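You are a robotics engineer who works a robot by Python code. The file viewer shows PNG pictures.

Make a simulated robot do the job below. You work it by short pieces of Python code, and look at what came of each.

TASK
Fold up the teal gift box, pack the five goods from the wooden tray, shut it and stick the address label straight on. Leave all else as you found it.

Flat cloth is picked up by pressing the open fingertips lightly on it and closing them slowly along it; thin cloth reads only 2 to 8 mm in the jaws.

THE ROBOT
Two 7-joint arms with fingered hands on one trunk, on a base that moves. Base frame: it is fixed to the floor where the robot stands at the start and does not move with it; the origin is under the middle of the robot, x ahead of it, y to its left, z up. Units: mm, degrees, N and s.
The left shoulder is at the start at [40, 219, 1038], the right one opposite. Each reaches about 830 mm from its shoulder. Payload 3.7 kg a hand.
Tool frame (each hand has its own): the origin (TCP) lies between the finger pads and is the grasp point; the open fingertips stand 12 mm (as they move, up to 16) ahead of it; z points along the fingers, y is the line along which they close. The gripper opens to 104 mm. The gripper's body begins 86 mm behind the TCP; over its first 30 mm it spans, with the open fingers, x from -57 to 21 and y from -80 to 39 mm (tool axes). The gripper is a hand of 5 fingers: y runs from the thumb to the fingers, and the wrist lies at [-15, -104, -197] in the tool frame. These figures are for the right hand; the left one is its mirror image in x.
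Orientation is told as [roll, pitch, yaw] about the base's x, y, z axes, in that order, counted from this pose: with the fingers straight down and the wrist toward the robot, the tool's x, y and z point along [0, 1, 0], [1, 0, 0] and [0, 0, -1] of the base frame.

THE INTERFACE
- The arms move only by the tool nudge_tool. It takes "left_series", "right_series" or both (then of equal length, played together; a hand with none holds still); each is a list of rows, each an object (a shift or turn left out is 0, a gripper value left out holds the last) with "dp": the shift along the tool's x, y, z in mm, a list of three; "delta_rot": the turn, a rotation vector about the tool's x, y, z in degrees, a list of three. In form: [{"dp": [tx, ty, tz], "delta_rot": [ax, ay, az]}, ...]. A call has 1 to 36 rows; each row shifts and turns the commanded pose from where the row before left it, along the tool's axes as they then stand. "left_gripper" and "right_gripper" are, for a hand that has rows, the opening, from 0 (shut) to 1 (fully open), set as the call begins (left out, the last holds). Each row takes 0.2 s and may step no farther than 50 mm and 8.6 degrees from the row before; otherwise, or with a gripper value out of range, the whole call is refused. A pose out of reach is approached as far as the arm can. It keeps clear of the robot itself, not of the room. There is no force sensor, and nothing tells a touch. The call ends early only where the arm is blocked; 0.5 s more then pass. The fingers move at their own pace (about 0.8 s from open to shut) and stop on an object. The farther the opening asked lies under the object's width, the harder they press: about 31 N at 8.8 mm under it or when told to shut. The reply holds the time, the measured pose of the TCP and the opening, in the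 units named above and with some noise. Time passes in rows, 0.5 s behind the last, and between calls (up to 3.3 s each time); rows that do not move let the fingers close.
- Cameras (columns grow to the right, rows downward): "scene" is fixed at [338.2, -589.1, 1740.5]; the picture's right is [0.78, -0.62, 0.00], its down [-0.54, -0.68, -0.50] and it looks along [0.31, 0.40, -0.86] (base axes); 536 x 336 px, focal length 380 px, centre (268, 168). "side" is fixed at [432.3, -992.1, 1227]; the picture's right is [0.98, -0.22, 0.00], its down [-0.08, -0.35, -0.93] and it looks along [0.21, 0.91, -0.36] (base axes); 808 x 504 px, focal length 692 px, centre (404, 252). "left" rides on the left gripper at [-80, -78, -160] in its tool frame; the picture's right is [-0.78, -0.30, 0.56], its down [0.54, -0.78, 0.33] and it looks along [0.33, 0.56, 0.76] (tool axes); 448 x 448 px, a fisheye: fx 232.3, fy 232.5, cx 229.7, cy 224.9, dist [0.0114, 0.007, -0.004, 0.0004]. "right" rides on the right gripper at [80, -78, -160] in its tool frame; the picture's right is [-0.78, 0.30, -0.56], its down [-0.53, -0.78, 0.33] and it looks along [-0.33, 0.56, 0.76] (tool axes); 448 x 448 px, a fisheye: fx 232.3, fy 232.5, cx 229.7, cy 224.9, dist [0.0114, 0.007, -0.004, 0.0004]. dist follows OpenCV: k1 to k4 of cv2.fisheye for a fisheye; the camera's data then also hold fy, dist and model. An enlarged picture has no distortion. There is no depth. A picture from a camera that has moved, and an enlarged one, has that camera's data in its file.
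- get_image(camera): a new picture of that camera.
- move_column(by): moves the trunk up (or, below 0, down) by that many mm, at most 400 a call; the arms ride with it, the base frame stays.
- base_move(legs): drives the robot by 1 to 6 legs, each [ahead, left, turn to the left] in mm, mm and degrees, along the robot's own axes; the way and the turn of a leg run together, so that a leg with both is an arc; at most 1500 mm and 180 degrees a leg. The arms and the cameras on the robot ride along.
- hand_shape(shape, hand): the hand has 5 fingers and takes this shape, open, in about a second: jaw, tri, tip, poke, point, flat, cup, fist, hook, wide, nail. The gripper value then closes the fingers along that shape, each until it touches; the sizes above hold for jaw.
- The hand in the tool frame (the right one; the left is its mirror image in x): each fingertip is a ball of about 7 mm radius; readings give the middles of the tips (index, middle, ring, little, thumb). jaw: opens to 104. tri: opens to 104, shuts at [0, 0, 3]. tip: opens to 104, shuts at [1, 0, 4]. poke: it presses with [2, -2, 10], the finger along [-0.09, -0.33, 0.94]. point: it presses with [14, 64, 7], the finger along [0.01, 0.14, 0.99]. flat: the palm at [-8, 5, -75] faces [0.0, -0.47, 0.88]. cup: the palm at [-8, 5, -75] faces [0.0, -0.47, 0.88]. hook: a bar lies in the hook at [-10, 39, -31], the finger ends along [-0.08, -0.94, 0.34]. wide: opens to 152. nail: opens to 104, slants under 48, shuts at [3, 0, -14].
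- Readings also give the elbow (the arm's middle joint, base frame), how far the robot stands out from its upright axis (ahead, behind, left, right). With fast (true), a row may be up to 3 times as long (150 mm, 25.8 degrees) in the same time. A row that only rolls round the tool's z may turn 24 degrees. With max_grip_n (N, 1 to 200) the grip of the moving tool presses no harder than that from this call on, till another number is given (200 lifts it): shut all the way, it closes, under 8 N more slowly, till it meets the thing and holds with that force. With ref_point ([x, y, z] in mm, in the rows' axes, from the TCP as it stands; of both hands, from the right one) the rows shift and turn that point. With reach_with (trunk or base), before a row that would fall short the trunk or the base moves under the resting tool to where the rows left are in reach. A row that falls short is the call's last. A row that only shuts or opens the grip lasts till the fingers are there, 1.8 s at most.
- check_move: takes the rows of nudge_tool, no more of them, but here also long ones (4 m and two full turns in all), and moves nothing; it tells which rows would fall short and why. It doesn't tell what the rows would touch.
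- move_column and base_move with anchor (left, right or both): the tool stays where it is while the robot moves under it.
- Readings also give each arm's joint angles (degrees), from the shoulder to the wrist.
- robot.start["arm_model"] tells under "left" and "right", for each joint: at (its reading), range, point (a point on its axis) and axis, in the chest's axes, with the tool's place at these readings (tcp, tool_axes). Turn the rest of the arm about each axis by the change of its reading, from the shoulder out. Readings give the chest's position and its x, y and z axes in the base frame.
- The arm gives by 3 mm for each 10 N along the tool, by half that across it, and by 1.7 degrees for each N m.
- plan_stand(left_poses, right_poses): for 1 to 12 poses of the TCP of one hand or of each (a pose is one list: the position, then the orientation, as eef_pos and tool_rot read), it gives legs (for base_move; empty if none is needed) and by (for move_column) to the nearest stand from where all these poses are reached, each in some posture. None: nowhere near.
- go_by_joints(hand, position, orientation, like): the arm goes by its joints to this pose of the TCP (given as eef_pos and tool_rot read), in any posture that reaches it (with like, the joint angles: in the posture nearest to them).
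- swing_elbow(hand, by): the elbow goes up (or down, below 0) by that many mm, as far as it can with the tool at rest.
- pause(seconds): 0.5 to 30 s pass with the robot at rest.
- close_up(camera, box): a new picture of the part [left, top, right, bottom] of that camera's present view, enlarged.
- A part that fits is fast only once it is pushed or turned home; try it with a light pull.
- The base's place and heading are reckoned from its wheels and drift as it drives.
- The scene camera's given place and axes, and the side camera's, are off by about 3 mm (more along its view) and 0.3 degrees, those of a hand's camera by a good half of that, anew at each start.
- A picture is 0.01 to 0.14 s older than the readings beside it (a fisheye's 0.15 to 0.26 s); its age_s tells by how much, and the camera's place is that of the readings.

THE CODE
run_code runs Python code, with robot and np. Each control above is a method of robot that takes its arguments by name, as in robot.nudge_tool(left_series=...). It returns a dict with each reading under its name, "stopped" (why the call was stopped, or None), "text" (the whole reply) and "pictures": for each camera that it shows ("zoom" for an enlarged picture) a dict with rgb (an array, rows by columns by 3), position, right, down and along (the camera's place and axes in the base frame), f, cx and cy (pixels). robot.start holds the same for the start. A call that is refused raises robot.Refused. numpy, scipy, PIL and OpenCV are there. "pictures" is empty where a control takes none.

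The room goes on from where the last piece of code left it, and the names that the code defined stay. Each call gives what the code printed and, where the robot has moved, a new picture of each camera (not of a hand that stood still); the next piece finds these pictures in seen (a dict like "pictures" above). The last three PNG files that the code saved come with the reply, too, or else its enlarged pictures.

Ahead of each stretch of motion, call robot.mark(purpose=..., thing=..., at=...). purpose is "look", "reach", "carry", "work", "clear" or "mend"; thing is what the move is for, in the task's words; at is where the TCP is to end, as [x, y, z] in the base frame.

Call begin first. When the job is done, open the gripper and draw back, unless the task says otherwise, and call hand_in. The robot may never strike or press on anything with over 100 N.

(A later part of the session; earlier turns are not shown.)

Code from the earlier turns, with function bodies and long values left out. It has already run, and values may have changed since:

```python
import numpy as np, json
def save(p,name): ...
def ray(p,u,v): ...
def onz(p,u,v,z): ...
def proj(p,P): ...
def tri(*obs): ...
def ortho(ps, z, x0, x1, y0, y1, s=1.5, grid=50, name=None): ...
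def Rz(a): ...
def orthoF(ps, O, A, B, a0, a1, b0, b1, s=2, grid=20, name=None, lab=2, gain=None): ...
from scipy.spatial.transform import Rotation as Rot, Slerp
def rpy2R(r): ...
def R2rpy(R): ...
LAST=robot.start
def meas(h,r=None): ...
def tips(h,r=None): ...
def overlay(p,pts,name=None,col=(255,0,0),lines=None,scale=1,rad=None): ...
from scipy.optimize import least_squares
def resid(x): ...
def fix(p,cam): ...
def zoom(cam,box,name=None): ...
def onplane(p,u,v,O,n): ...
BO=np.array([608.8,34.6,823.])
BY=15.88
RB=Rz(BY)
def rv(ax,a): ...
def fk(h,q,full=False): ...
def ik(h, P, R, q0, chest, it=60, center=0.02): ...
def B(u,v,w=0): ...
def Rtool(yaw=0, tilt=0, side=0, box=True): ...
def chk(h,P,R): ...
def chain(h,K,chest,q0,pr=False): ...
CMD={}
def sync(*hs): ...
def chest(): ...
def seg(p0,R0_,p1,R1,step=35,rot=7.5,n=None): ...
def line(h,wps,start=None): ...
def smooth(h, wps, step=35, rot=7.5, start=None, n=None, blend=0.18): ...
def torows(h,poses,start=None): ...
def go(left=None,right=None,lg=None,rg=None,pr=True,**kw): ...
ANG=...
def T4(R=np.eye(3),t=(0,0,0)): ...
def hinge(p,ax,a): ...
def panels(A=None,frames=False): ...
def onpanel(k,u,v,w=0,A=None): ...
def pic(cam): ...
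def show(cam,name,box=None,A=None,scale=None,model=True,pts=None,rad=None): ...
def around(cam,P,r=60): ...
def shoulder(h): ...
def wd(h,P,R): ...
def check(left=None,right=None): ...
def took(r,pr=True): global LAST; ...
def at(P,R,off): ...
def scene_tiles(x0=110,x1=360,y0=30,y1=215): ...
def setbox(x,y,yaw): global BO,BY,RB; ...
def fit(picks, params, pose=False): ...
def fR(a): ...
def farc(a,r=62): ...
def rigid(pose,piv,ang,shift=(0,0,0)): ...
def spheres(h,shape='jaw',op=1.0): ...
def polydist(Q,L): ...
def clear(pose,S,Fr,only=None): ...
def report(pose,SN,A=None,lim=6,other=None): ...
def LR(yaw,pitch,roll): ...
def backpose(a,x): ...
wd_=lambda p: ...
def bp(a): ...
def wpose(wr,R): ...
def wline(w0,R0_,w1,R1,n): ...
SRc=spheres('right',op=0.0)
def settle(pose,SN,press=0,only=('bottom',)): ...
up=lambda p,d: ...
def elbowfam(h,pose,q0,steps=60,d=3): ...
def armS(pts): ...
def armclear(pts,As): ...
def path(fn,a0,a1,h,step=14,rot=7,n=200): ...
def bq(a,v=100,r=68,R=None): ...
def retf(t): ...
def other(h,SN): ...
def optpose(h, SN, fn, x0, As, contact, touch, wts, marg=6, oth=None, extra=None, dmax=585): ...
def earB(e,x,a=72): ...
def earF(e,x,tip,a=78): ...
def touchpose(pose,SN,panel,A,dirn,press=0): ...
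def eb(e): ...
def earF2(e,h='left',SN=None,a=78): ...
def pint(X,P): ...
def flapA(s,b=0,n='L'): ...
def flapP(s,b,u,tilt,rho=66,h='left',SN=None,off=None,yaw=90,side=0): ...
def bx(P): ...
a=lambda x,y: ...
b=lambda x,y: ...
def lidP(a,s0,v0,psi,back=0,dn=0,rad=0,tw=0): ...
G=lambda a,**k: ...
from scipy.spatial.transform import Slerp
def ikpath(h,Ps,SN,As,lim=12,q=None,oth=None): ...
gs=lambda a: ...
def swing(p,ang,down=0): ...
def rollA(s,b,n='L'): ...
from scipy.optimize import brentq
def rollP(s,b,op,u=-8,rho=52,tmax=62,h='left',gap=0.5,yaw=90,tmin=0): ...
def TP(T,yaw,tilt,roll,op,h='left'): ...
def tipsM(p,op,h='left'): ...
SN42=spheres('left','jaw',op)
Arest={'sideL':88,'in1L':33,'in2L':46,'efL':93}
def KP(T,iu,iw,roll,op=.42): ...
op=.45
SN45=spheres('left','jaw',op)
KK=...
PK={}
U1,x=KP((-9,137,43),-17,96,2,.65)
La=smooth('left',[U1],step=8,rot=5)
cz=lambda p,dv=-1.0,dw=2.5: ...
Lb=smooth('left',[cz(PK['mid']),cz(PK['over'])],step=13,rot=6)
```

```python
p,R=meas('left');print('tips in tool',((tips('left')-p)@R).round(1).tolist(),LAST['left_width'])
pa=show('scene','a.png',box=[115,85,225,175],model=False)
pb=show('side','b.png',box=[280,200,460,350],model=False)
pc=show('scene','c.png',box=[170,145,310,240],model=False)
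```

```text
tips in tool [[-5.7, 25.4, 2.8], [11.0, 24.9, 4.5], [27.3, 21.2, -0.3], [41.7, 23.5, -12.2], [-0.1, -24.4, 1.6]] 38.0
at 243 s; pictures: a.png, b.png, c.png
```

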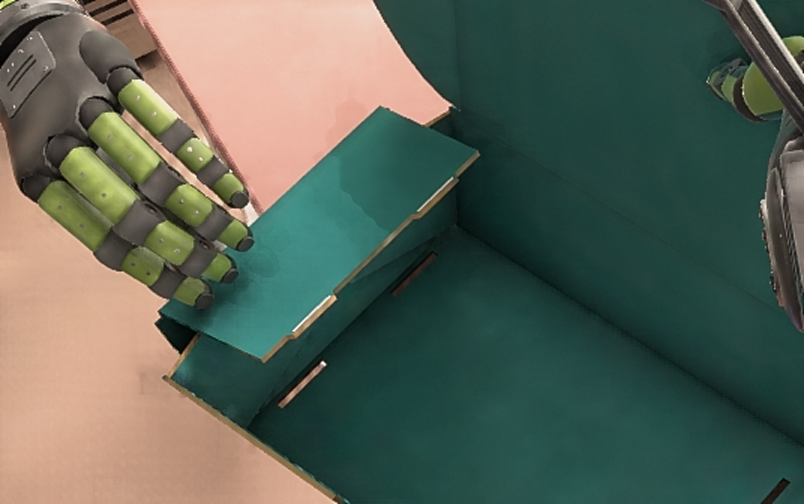

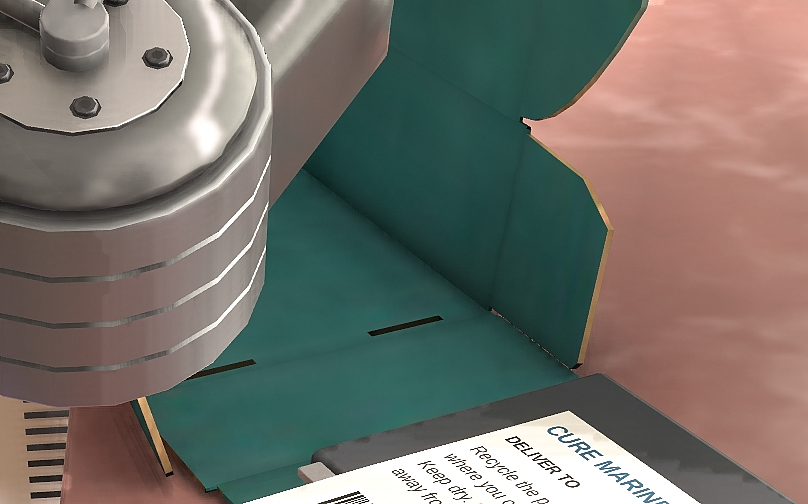

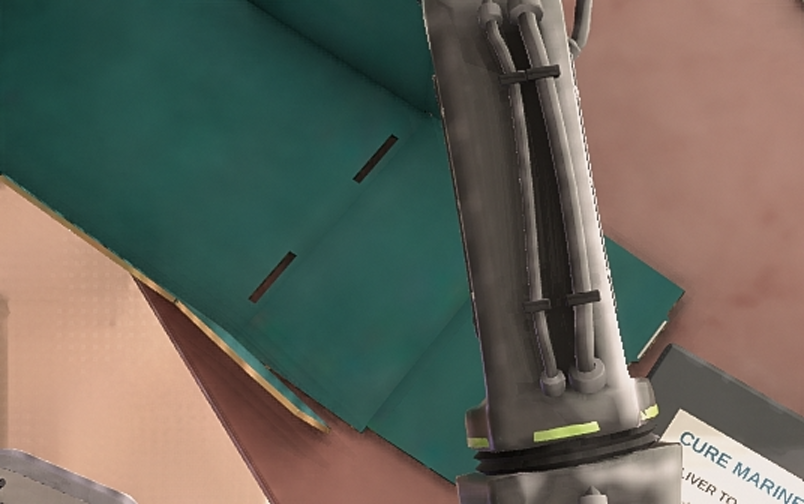

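```python
picks=[(pa,a(436,254),'bottom',(58,119.3,0)),(pa,a(393,294),'bottom',(26,119.3,0)),(pa,a(324,363),'bottom',(-26,119.3,0)),(pa,a(279,406),'bottom',(-58,119.3,0)),
(pc,a(395,137),'bottom',(58,-119.3,0)),(pc,a(356,181),'bottom',(26,-119.3,0)),(pc,a(294,253),'bottom',(-26,-119.3,0)),(pc,a(252,300),'bottom',(-58,-119.3,0)),
(pc,a(684,291),'inR',(73,-292,0)),(pc,a(361,431),'sideR',(-80,-206.5,0)),
(pa,a(264,360),'inL',(-73,292,-1.5)),(pa,a(479,153),'inL',(73,292,-1.5)),(pa,a(160,311),'inL',(-76,212.5,-3)),(pa,a(381,107),'inL',(76,212.5,-3)),(pa,a(155,324),'sideL',(-80,206.5,-3)),
(pa,a(165,378),'front',(-160,122.3,-1.5)),(pa,a(453,109),'ebL',(158,122.3,-1.5)),
(pc,a(176,300),'front',(-160,-122.3,-1.5)),(pb,(440,318),'bottom',(58,-119.3,0)),(pb,(370,333),'bottom',(26,-119.3,0)),(pb,(254,362),'bottom',(-26,-119.3,0)),
(pb,(611,230),'ebR',(142,-197,-1.5)),(pb,(585,179),'ebR',(155,-172,-1.5)),(pb,(531,134),'ebR',(158,-122.3,-1.5)),(pb,(522,119),'lid',(162,-114.5,-1.5))]
fit(picks,['sideL','in1L','in2L','front','back'],pose=True)
Mb=panels(None,True)['back'][0];T=(meas('right')[0]-Mb[:3,3])@Mb[:3,:3];ANG['lid']=float(np.degrees(np.arctan2(T[2]+1.5,T[0]-160)));print('lid',ANG['lid'],T)
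took(LAST)
print(report(meas('left'),spheres('left','jaw',.36),None,10))
for uv in[(-79,125),(-79,-125),(79,125),(79,-125),(73,-292),(-73,-292)]:
    P=B(*uv,0);print(uv,P.round(),'inside edge by',round(P[0]-457-.088*P[1]))
```

```text
{'sideL': np.float64(73.5), 'in1L': np.float64(33.0), 'in2L': np.float64(56.4), 'front': np.float64(74.7), 'back': np.float64(76.0)} [508.5 -20.  823. ] 15.89 res [1.8 1.1 1.5 1.2 0.2 0.5 0.5 0.3 0.9 1.3 1.4 1.2 1.  0.1 1.5 0.9 2.2 0.3
 2.  2.2 0.7 3.1 2.9 2.8 2.8]
lid 2.6435863575402596 [288.56418851 -60.76404073   4.43607277]
t 242.7 stopped None base [161.3, -35.6, 6.5] chest z 1135.9
left box [-44.9 144.2  83.2] w 38.0 q [  -9.   46.   -6.  121.  130.  -69. -109.] elbow [137. 412. 914.] err [-0.1  3.4 -0.3] 0.4
   tips [[-62.8, 130.7, 96.8], [-48.2, 125.9, 103.6], [-32.8, 128.1, 111.3], [-22.8, 133.9, 126.2], [-32.1, 154.7, 65.2]]
right box [123.8 -60.8 203.3] w 0.1 q [ 56.  48. -45. 116.  74. -58.  68.] elbow [ 444. -450. 1026.] err [-2.5 -1.4  0.7] 0.3
   tips [[131.7, -54.0, 204.9], [130.4, -64.5, 192.0], [127.4, -78.7, 182.3], [125.3, -97.8, 178.8], [116.8, -58.4, 201.9]]
itip/efL:7 t2/sideL:8 ttip/sideL:0 t2/stripL:9 ttip/stripL:5 i2/inL:5 itip/inL:-0 mtip/inL:6
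(-79, 125) [398.  79. 823.] inside edge by -66
(-79, -125) [ 467. -162.  823.] inside edge by 24
(79, 125) [550. 122. 823.] inside edge by 82
(79, -125) [ 619. -119.  823.] inside edge by 172
(73, -292) [ 659. -281.  823.] inside edge by 226
(-73, -292) [ 518. -321.  823.] inside edge by 89
at 243 s; pictures: none, as the robot has not moved
```

```python
Pr=meas('right')[0];yawT=11.6
OT=Pr-Rz(yawT)@[80.5,-60.8,0];OT[2]=823;print('target origin',OT.round(1))
def withbox(p,O1,y1,t=1):
    O=BO+(O1-BO)*t;Rm=Rz((y1-BY)*t);return (O+Rm@(p[0]-BO),Rm@p[1])
pl=CMD['left'];n=6
Lc=[withbox(pl,OT,yawT,t) for t in np.linspace(0,1,n+1)[1:]]
pr=CMD['right'];R90=rv(Rz(yawT)@[0,-1,0],2.0)@Rz(yawT-13.08)@pr[1]
sl=Slerp([0,1],Rot.from_matrix([pr[1],R90]))
Rc=[(pr[0]+[0,0,dz],sl(t).as_matrix()) for t,dz in zip(np.linspace(0,1,n+1)[1:],[2.2,3.8,4.8,5.4,5.6,5.6])]
if check(Lc,Rc):
    robot.mark(purpose='mend',thing='gift box (pull back onto the table, back wall upright)',at=[float(x) for x in Lc[-1][0]])
    r=go(Lc,Rc)
    setbox(OT[0],OT[1],yawT);ANG.update(back=89.5,lid=0)
    pa=show('scene','a.png',box=[110,60,330,230]);pb=show('side','b.png',box=[280,200,460,350])
```

```text
target origin [553.1  -1.1 823. ]
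check 6 rows: ok
t 244.4 stopped None base [161.3, -35.5, 6.5] chest z 1135.9
left box [ 12.4 151.1  81.4] w 47.5 q [   7.   43.  -12.  106.  132.  -80. -108.] elbow [201. 406. 904.] err [-1.6  1.5 -2.1] 0.7
   tips [[-10.9, 134.3, 97.6], [4.1, 131.1, 105.7], [17.1, 129.7, 116.1], [27.9, 134.7, 131.2], [30.5, 163.4, 57.6]]
right box [125.1 -60.9 208.6] w 0.1 q [ 56.  48. -44. 117.  72. -58.  70.] elbow [ 443. -451. 1022.] err [-1.2 -1.5  0.4] 0.4
   tips [[133.8, -53.4, 210.3], [131.9, -64.9, 197.6], [129.0, -79.0, 187.8], [126.5, -98.1, 184.3], [118.2, -58.4, 206.9]]
at 245 s; pictures: scene, right, left, side, a.png, b.png
```

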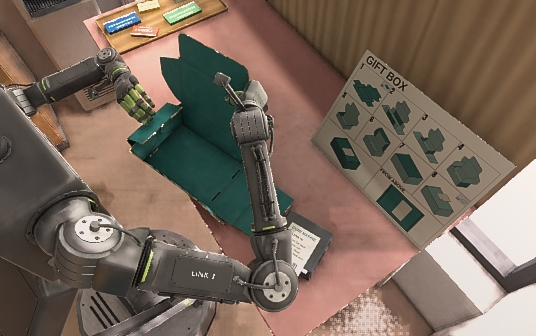

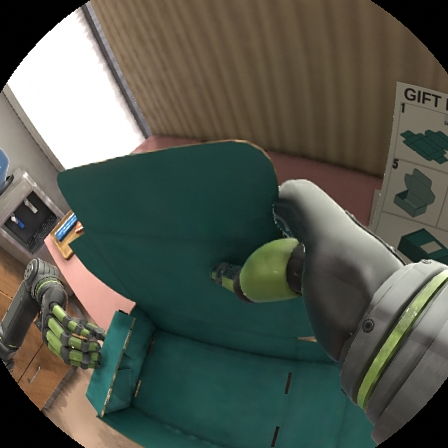

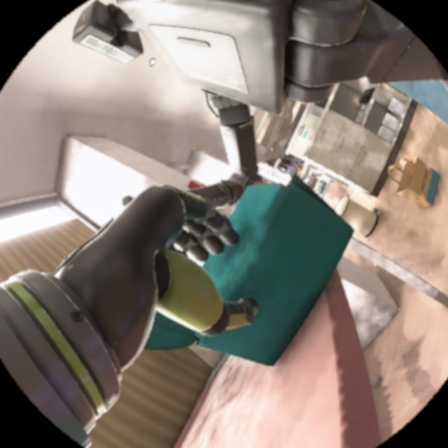

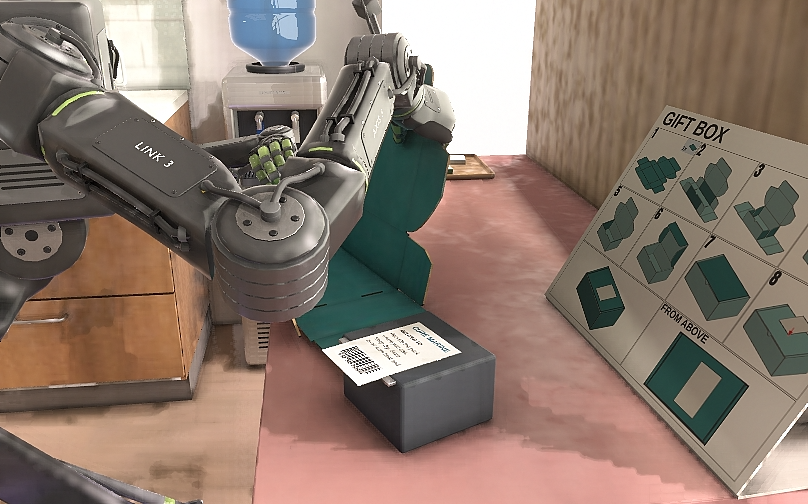

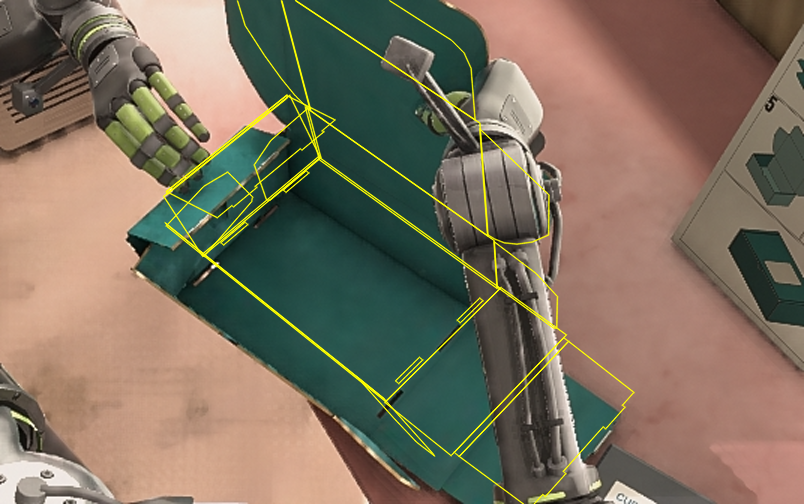

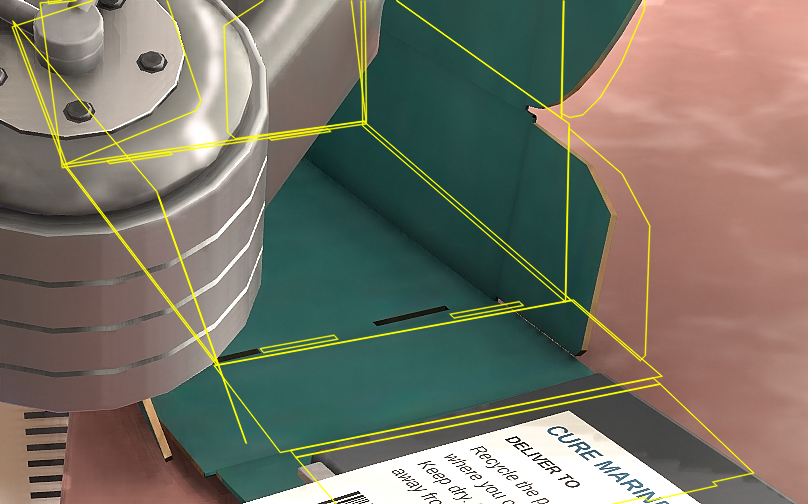

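```python
setbox(508.5,-20,15.9);ANG.update(back=76,lid=2)
pa=show('scene','a.png',box=[115,85,225,175],model=False)
pb=show('side','b.png',box=[280,100,520,350],model=False)
pc=show('scene','c.png',box=[170,145,310,240],model=False)
```

```text
at 245 s; pictures: a.png, b.png, c.png
```

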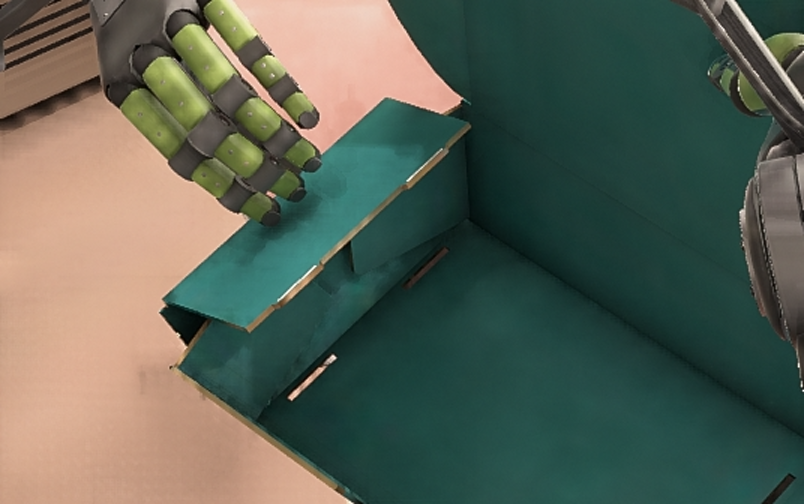

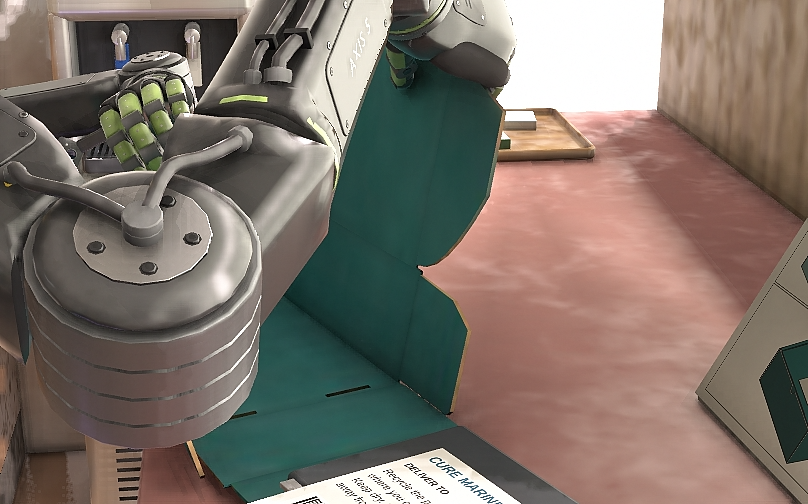

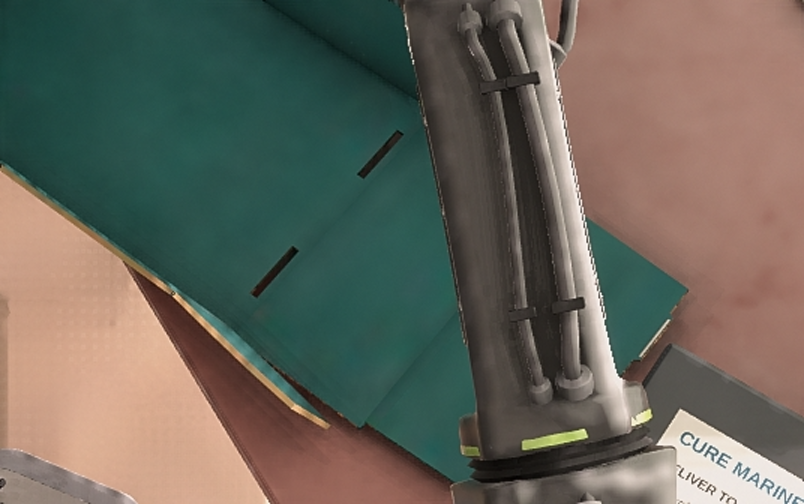

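```python
def fit6(picks,params):
    global BO,BY,RB
    def res(x):
        global BO,BY,RB
        for k,v in zip(params,x):ANG[k]=v
        y=x[len(params):];BO=np.array(y[:3]);BY=y[3];RB=Rz(BY)@rv([0,1,0],y[4])@rv([1,0,0],y[5])
        Fr=panels(None,True);out=[]
        for p,uv,k,L in picks:
            P=(Fr[k][0]@[*L,1])[:3];o,d=ray(p,*uv);out+=list(np.cross(d,P-o))
        return np.array(out)
    s=least_squares(res,[ANG[k] for k in params]+[*BO,BY,0,0]);res(s.x)
    print({k:round(float(ANG[k]),1) for k in params},s.x[len(params):].round(1),'res',np.linalg.norm(s.fun.reshape(-1,3),axis=1).round(1))
picks=[(pa,a(447,249),'bottom',(58,119.3,0)),(pa,a(405,286),'bottom',(26,119.3,0)),(pa,a(335,356),'bottom',(-26,119.3,0)),(pa,a(290,400),'bottom',(-58,119.3,0)),
(pc,a(401,132),'bottom',(58,-119.3,0)),(pc,a(360,176),'bottom',(26,-119.3,0)),(pc,a(296,249),'bottom',(-26,-119.3,0)),(pc,a(254,296),'bottom',(-58,-119.3,0)),
(pc,a(688,290),'inR',(73,-292,0)),(pc,a(362,428),'sideR',(-80,-206.5,0)),
(pa,a(249,331),'inL',(-73,292,-1.5)),(pa,a(470,125),'inL',(73,292,-1.5)),(pa,a(163,299),'inL',(-76,212.5,-3)),(pa,a(386,98),'inL',(76,212.5,-3)),(pa,a(160,313),'sideL',(-80,206.5,-3)),
(pa,a(172,368),'front',(-160,122.3,-1.5)),(pa,a(464,102),'ebL',(158,122.3,-1.5)),
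(pc,a(172,291),'front',(-160,-122.3,-1.5)),(pb,(369,386),'bottom',(58,-119.3,0)),(pb,(327,395),'bottom',(26,-119.3,0)),(pb,(257,411),'bottom',(-26,-119.3,0)),
(pb,(469,330),'ebR',(142,-197,-1.5)),(pb,(454,301),'ebR',(155,-172,-1.5)),(pb,(422,275),'ebR',(158,-122.3,-1.5)),(pb,(418,267),'lid',(162,-114.5,-1.5)),(pb,(490,193),'dustR',(227,-186,-1.5)),(pb,(504,110),'dustR',(282,-186,-1.5)),(pb,(218,486),'sideR',(-80,-206.5,0))]
fit6(picks,['sideL','in1L','in2L','front','back','lid','dustR'])
took(LAST)
Ml=panels(None,True)['lid'][0];print(((tips('right')-Ml[:3,3])@Ml[:3,:3]).round(1))
```

```text
{'sideL': 71.3, 'in1L': 25.1, 'in2L': 58.2, 'front': 76.4, 'back': 74.4, 'lid': 5.1, 'dustR': -5.2} [512.7 -22.3 827.2  14.3  -1.7  -1.6] res [0.9 1.  0.4 0.9 0.6 0.9 0.6 0.3 0.2 1.8 0.5 0.2 0.4 0.3 0.1 0.6 0.8 0.7
 0.3 0.4 1.4 0.4 1.5 0.8 1.3 2.4 0.7 3.2]
t 244.4 stopped None base [161.3, -35.5, 6.5] chest z 1135.9
left box [  6.9 152.5  81.4] w 47.5 q [   7.   43.  -12.  106.  132.  -80. -108.] elbow [201. 406. 904.] err [-1.7  1.5 -2. ] 0.7
   tips [[-15.5, 134.5, 97.8], [-0.1, 131.5, 105.3], [13.2, 130.2, 115.3], [24.3, 135.1, 130.2], [23.9, 165.9, 57.5]]
right box [129.3 -59.7 199. ] w 0.1 q [ 56.  48. -44. 117.  72. -58.  70.] elbow [ 443. -451. 1022.] err [-1.2 -1.6  0.4] 0.4
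   tips [[137.8, -52.0, 200.6], [135.9, -63.2, 187.7], [133.1, -77.1, 177.6], [131.0, -96.2, 173.6], [122.3, -57.3, 197.6]]
[[288.8 -52.  -15.2]
 [275.7 -63.2 -15.7]
 [265.3 -77.1 -14.8]
 [261.  -96.2 -13.4]
 [283.  -57.3  -0.5]]
at 245 s; pictures: none, as the robot has not moved
```

```python
ANG.update(lid=2,dustR=0,back=75.5,front=75)
op=.5;SN5=spheres('left','jaw',op)
def sideof(T): return brentq(lambda s:(T[1]-125)*np.sin(np.radians(s))-(T[2]+1.5)*np.cos(np.radians(s))-10,20,110)
KK={'a':((5,178,56),-34,104,42),'b':((-40,180,56),-82,103,44),'c':((-64,174,54),-111,92,45),'d':((-66,158,50),-114,80,45),'k1':((-66,146,47),-113,78,45),'k15':((-64,145,47),-101,78,45),'k2':((-61,144,47),-88,78.5,43)}
PK={}
for k,(T,iu,iw,roll) in KK.items():
    p,x=KP(T,iu,iw,roll,op);PK[k]=p
    A={'in1L':30,'in2L':48,'efL':86,'front':{'k15':82,'k2':90}.get(k,75),'sideL':sideof(T)}
    print(k,x.round(),round(A['sideL']),tipsM(p,op),round(wd_(p)),report(p,SN5,A,6))
La=smooth('left',[cz(PK[k]) for k in('a','b','c','d','k1')],step=16,rot=6)
check(La+[PK['k15'],PK['k2']])
```

```text
a [-139.   47.] 55 [[-33, 149, 103], [-18, 144, 110], [-4, 143, 120], [9, 153, 134], [5, 179, 57]] 389 ttip/sideL:1 ttip/stripL:1 i2/inL:2 itip/inL:-5 m2/inL:3 mtip/inL:-3 rtip/inL:2 ttip/inL:6
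b [-144.   46.] 53 [[-81, 153, 102], [-67, 148, 110], [-53, 146, 120], [-40, 155, 134], [-40, 181, 57]] 361 ttip/sideL:1 ttip/stripL:1 i2/inL:5 itip/inL:-0 m2/inL:4 mtip/inL:-2 rtip/inL:3 ttip/inL:5
c [-142.   37.] 56 [[-110, 142, 92], [-96, 136, 100], [-84, 134, 112], [-74, 142, 129], [-64, 175, 55]] 314 t2/sideL:5 ttip/sideL:1 t2/stripL:5 ttip/stripL:2 rtip/inL:2
d [-138.   29.] 67 [[-113, 120, 80], [-100, 114, 89], [-89, 112, 102], [-81, 119, 121], [-66, 159, 51]] 280 itip/front:4 mtip/front:4 itip/efL:6 t2/sideL:6 ttip/sideL:1 ltip/inL:5
k1 [-137.   30.] 77 [[-112, 108, 78], [-99, 102, 87], [-88, 100, 100], [-79, 107, 118], [-66, 147, 48]] 280 i2/front:6 itip/front:3 mtip/front:2 ttip/sideL:1 rtip/inL:5
k15 [-124.   31.] 79 [[-100, 97, 78], [-86, 95, 87], [-75, 95, 100], [-68, 104, 118], [-65, 146, 48]] 251 i2/front:4 itip/front:1 mtip/front:0 ttip/sideL:1 r2/inL:-3 rtip/inL:-6
k2 [-113.   32.] 80 [[-88, 91, 78], [-73, 91, 87], [-62, 93, 100], [-56, 103, 118], [-62, 145, 48]] 230 i2/front:3 itip/front:-0 m2/front:5 mtip/front:1 t2/sideL:6 ttip/sideL:1 m1/inL:5 m2/inL:-1 mtip/inL:6 r2/inL:-5 rtip/inL:-6
check 11 rows: ok
at 245 s; pictures: scene, side
```

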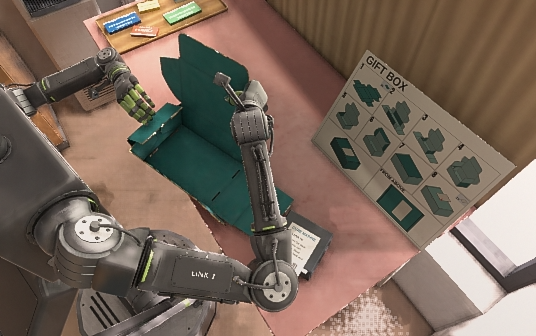

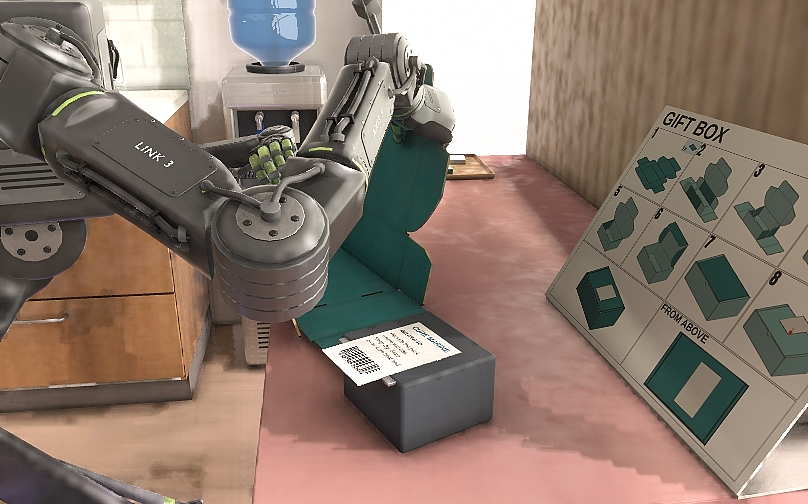

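```python
KK.update({'a':((5,174,52),-29,104,42),'b':((-40,176,52),-77,103,44),'c':((-64,171,51),-110,92,45)})
for k in 'abc':PK[k]=KP(*KK[k],op)[0]
La=smooth('left',[cz(PK[k],dw=2) for k in('a','b','c','d','k1')],step=16,rot=6)
robot.mark(purpose='mend',thing='front wall of the gift box (push it upright)',at=[float(x) for x in PK['k1'][0]])
r=go(La,lg=0.5)
ANG.update(sideL=77,in1L=30,in2L=50)
pa=show('scene','a.png',box=[115,85,225,175]);pb=show('right','b.png',box=[30,260,210,440],model=False);pc=show('left','c.png',box=[150,150,370,370],model=False)
```

```text
t 247.3 stopped None base [161.3, -35.5, 6.5] chest z 1136.0
left box [-89.8 129.8  67. ] w 52.3 q [ -16.   48.   -6.  133.  116.  -63. -111.] elbow [111. 416. 922.] err [-2.   2.3 -1.8] 0.6
   tips [[-114.5, 109.0, 77.2], [-101.0, 103.9, 87.0], [-90.2, 101.5, 100.2], [-81.8, 104.5, 117.5], [-67.4, 148.6, 47.5]]
right box [129.  -59.8 198.8] w 0.1 q [ 56.  48. -44. 118.  71. -58.  70.] elbow [ 443. -451. 1022.] err [-1.5 -1.7  0.2] 0.3
   tips [[136.5, -52.5, 200.8], [133.7, -63.5, 187.2], [132.7, -77.2, 177.4], [130.2, -95.3, 173.4], [121.9, -57.4, 197.4]]
at 247 s; pictures: scene, left, side, a.png, b.png, c.png
```

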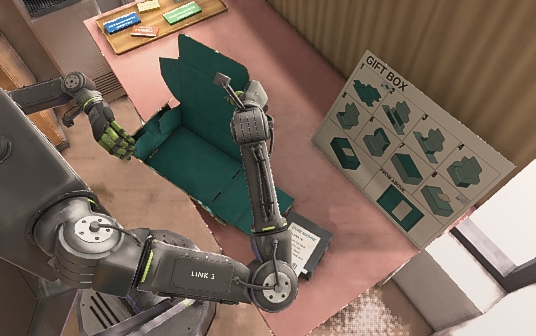

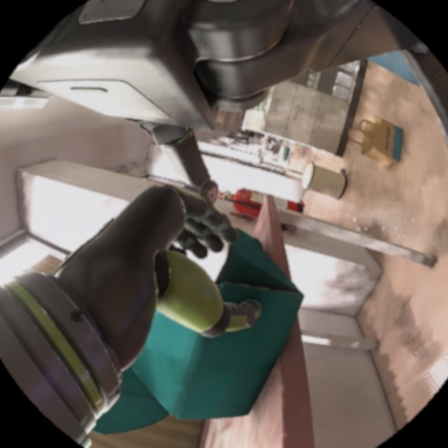

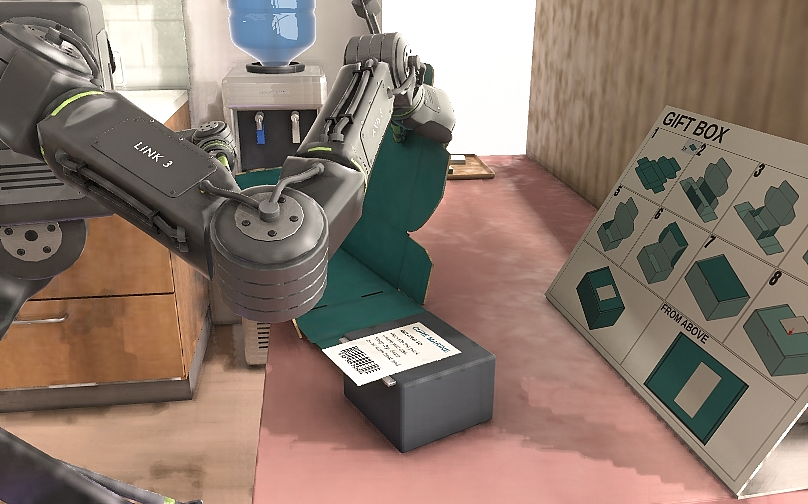

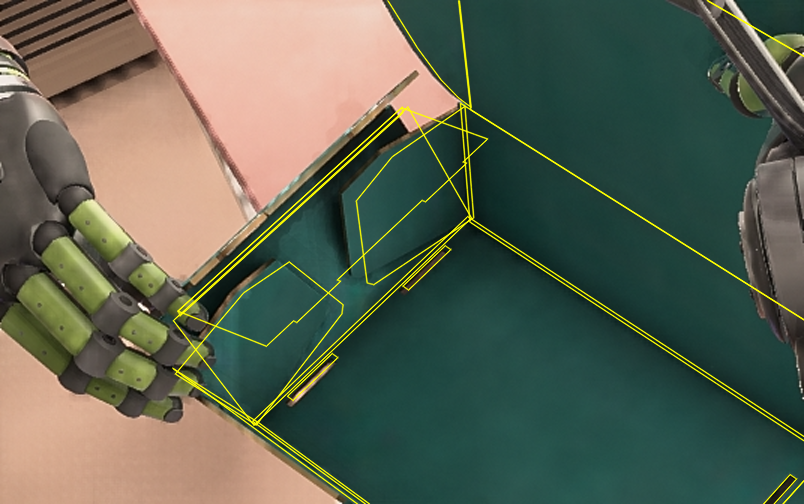

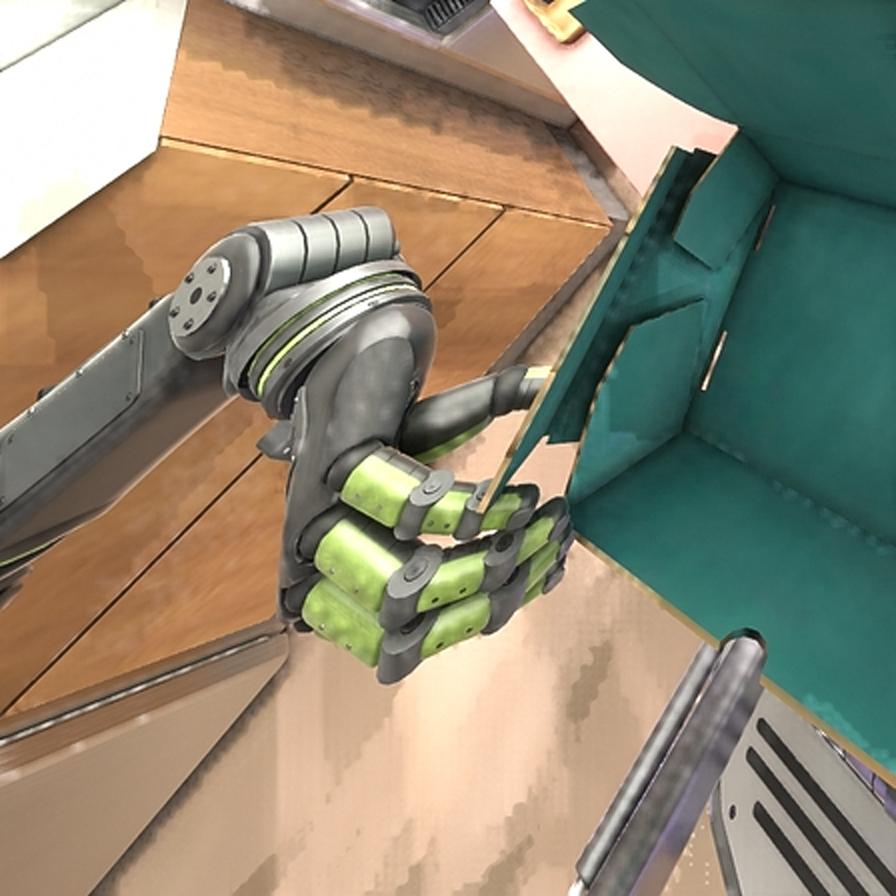

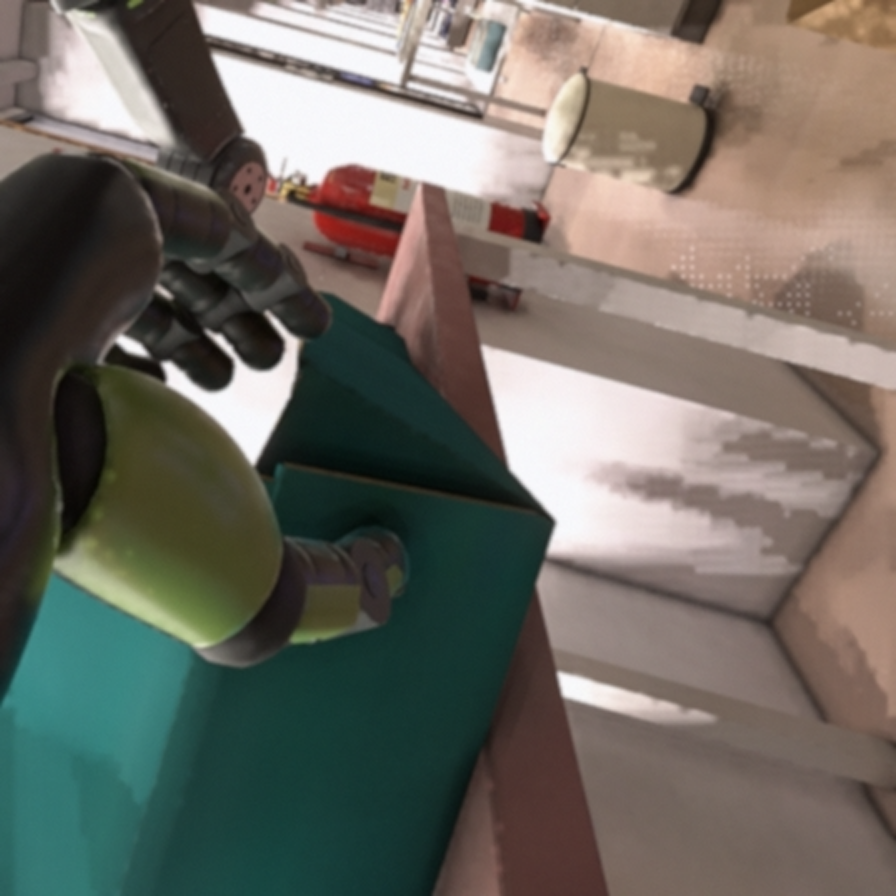

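```python
picks=[(pb,b(481,510),'inL',(-73,292,-1.5)),(pb,b(674,147),'inL',(73,292,-1.5)),(pb,b(547,436),'inL',(-76,212.5,-1.5)),(pb,b(550,443),'sideL',(-80,206.5,-1.5)),(pb,b(697,149),'sideL',(80,206.5,-1.5)),
(pa,a(416,73),'inL',(73,292,-1.5)),(pa,a(188,283),'inL',(-73,292,-1.5)),(pc,b(278,466),'sideL',(-80,206.5,-3)),(pc,b(272,477),'inL',(-76,212.5,-3))]
ANG.update(in1L=15,in2L=20)
fit(picks,['sideL','in1L','in2L'])
print(report(meas('left'),SN5,None,10))
```

```text
{'sideL': np.float64(69.8), 'in1L': np.float64(96.7), 'in2L': np.float64(-41.8)} [512.7 -22.3 827.2] 14.27 res [3.5 3.9 5.5 4.6 3.3 3.4 4.7 2.5 3.9]
i2/front:8 itip/front:5 m2/front:9 mtip/front:2 t1/sideL:9 t2/sideL:0 ttip/sideL:-5 t1/stripL:10 t2/stripL:10 l1/inL:3 l2/inL:-2 ltip/inL:2
at 247 s; pictures: none, as the robot has not moved
```

```python
pa=show('scene','a.png',box=[125,90,195,145],model=False);ps=show('side','c.png',box=[200,130,330,220],model=False)
for o in[((pb,674/2,147/2),),]:pass
```

```text
at 247 s; pictures: a.png, c.png
```

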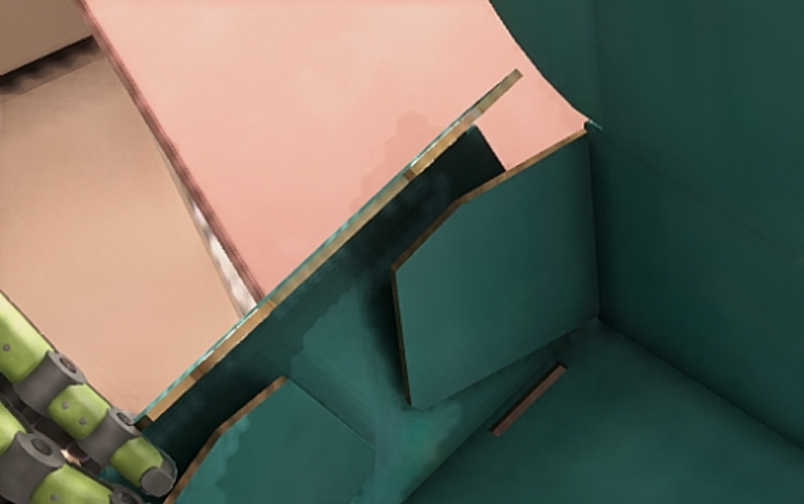

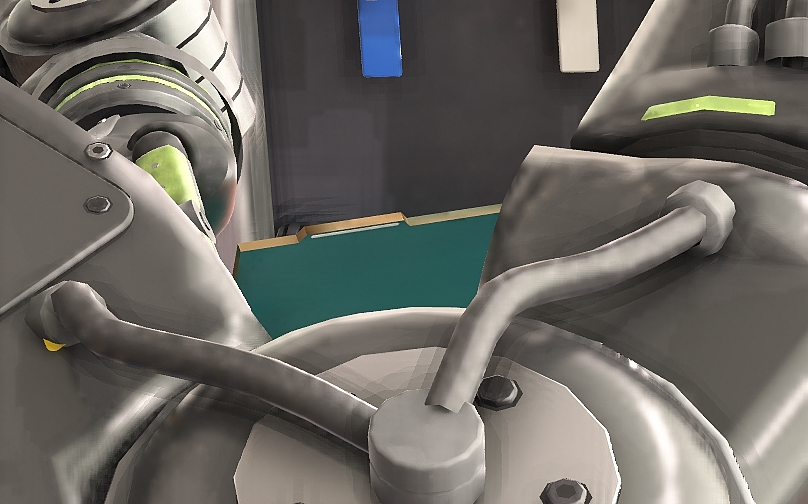

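```python
X,e=tri((pa,*a(138,424)),(ps,239,247));print(bx(X),e)
X,e=tri((pa,*a(138,424)),(pb,*b(481,510)));print(bx(X),e)
X,e=tri((pa,*a(518,72)),(pb,*b(674,147)));print(bx(X),e)
X,e=tri((pa,*a(475,127)),(pb,*b(697,149)));print(bx(X),e)
picks=[(pa,a(138,424),'inL',(-73,292,-1.5)),(ps,(239,247),'inL',(-73,292,-1.5)),(pa,a(518,72),'inL',(73,292,-1.5)),(pa,a(475,127),'sideL',(80,206.5,-3)),(pa,a(565,366),'bottom',(58,119.3,0)),(pa,a(494,433),'bottom',(26,119.3,0)),(pa,a(395,267),'ebL',(142,197,-1.5)),(pa,a(284,379),'efL',(-142,197,-1.5))]
ANG.update(in1L=20,in2L=20,sideL=75);fit(picks,['sideL','in2L','ebL','efL'])
print(report(meas('left'),SN5,None,10))
```

```text
[-79.  99. 142.] [1.7, 1.7]
[-79. 104. 138.] [1.3, 1.3]
[ 69. 100. 145.] [1.0, 1.0]
[ 76. 151.  77.] [0.4, 0.4]
{'sideL': np.float64(67.4), 'in2L': np.float64(44.0), 'ebL': np.float64(83.3), 'efL': np.float64(85.0)} [512.7 -22.3 827.2] 14.27 res [6.4 3.3 1.7 3.4 2.5 3.  0.4 3. ]
i2/front:8 itip/front:5 m2/front:9 mtip/front:2 t1/sideL:6 t2/sideL:-3 ttip/sideL:-8 t1/stripL:6 t2/stripL:7 l1/inL:2 l2/inL:-2 ltip/inL:4 t1/inL:10
at 247 s; pictures: none, as the robot has not moved
```

```python
BO=BO-RB@[3,0,0];ANG.update(sideL=72,in1L=22,in2L=34)
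M0=T4(RB,BO);Ml0=panels(None,True)['lid'][0];state0=(BO.copy(),BY,RB.copy())
relL=(RB.T@(CMD['left'][0]-BO),RB.T@CMD['left'][1])
pr=CMD['right'];Hr=np.linalg.inv(Ml0)@T4(pr[1],pr[0]);print('right TCP in lid frame',Hr[:3,3].round(1))
Hr[2,3]=-1.5   # the pinch is on the lid
def stateat(t,O1=np.array([556,0,823.]),y1=14.3):
    global BO,BY,RB
    BO=state0[0]*(1-t)+O1*t;BY=y1;RB=Slerp([0,1],Rot.from_matrix([state0[2],Rz(y1)]))(t).as_matrix()
    return {'back':75.5+(89.3-75.5)*t}
op=.45
Lc=[];Rc=[];n=8
stateat(0);H0=panels({'back':75.5},True)['lid'][0]@Hr;corr=pr[0]-H0[:3,3];print('corr',corr.round(1))
for t in np.linspace(0,1,n+1)[1:]:
    A=stateat(t);H=panels(A,True)['lid'][0]@Hr;Rc.append((H[:3,3]+corr*(1-t),H[:3,:3]))
    Lc.append((BO+RB@(relL[0]+np.array([-3,2,0])*min(1,3*t)),RB@relL[1]))
print([p[0].round(1).tolist() for p in [pr]+Rc])
q=ikpath('right',Rc[3::4],SRc,{'back':89},-50)
print(check(Lc,Rc))
stateat(0)
```

```text
right TCP in lid frame [286.2 -58.2  -8.6]
corr [ 6.7  1.7 -1.3]
[[646.3, -42.5, 1031.2], [646.2, -41.8, 1031.4], [646.1, -41.1, 1031.4], [645.9, -40.5, 1031.4], [645.8, -39.8, 1031.1], [645.6, -39.2, 1030.7], [645.5, -38.5, 1030.2], [645.3, -37.9, 1029.5], [645.1, -37.3, 1028.7]]
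0 [ 77. -61. 208.] 341 [ 52  50 -44 120  66 -51  70] 0 [ 431 -456 1017]  ('table', 122)
1 [ 77. -58. 206.] 332 [ 48  51 -43 122  61 -45  69] 0 [ 420 -460 1007]  ('table', 112)
check 8 rows: ok
True
at 247 s; pictures: scene, side
```

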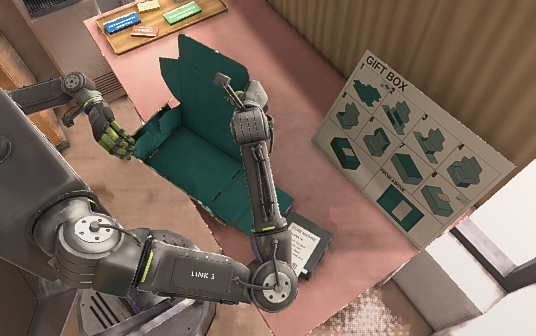

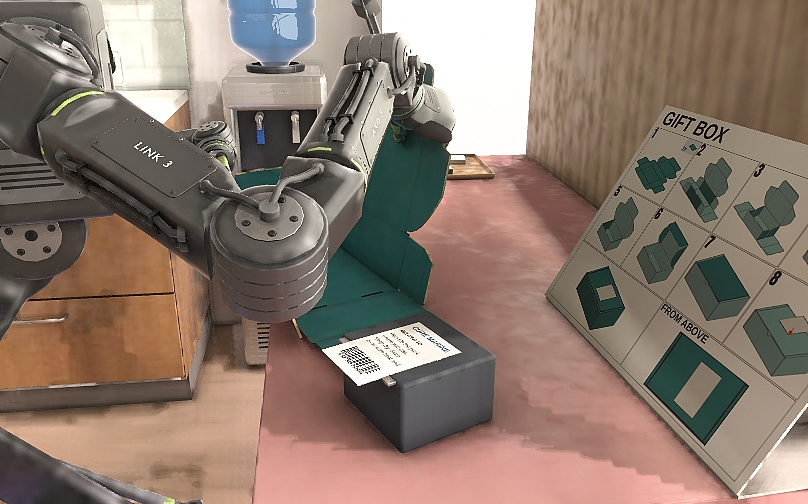

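```python
Rc[-1]=up(Rc[-1],0.5)
robot.mark(purpose='mend',thing='gift box (back onto the table, back wall upright)',at=[float(x) for x in Rc[-1][0]])
r=go(Lc,Rc,pr=False)
ANG.update(stateat(1));ANG['lid']=0;took(r)
pa=show('scene','a.png',box=[120,75,230,165],model=False)
pb=show('side','b.png',box=[280,100,520,350],model=False)
pc=show('scene','c.png',box=[180,135,320,230],model=False)
```

```text
t 249.4 stopped None base [161.3, -35.5, 6.5] chest z 1136.0
left box [-88.7 130.7  65.7] w 52.5 q [  -5.   47.   -9.  124.  118.  -68. -108.] elbow [154. 418. 918.] err [-0.9  1.2 -3.1] 0.7
   tips [[-113.4, 109.9, 76.1], [-99.9, 104.8, 85.9], [-89.1, 102.6, 99.1], [-80.9, 106.7, 116.3], [-66.3, 149.4, 46.2]]
right box [ 75.4 -60.3 206.3] w 0.1 q [ 48.  50. -43. 122.  61. -45.  69.] elbow [ 420. -462. 1006.] err [-1.7 -2.2  0.1] 0.1
   tips [[82.1, -54.8, 209.4], [82.9, -64.0, 196.1], [84.2, -77.6, 186.4], [83.3, -96.0, 184.0], [68.9, -57.9, 203.3]]
at 249 s; pictures: scene, right, left, side, a.png, b.png, c.png
```

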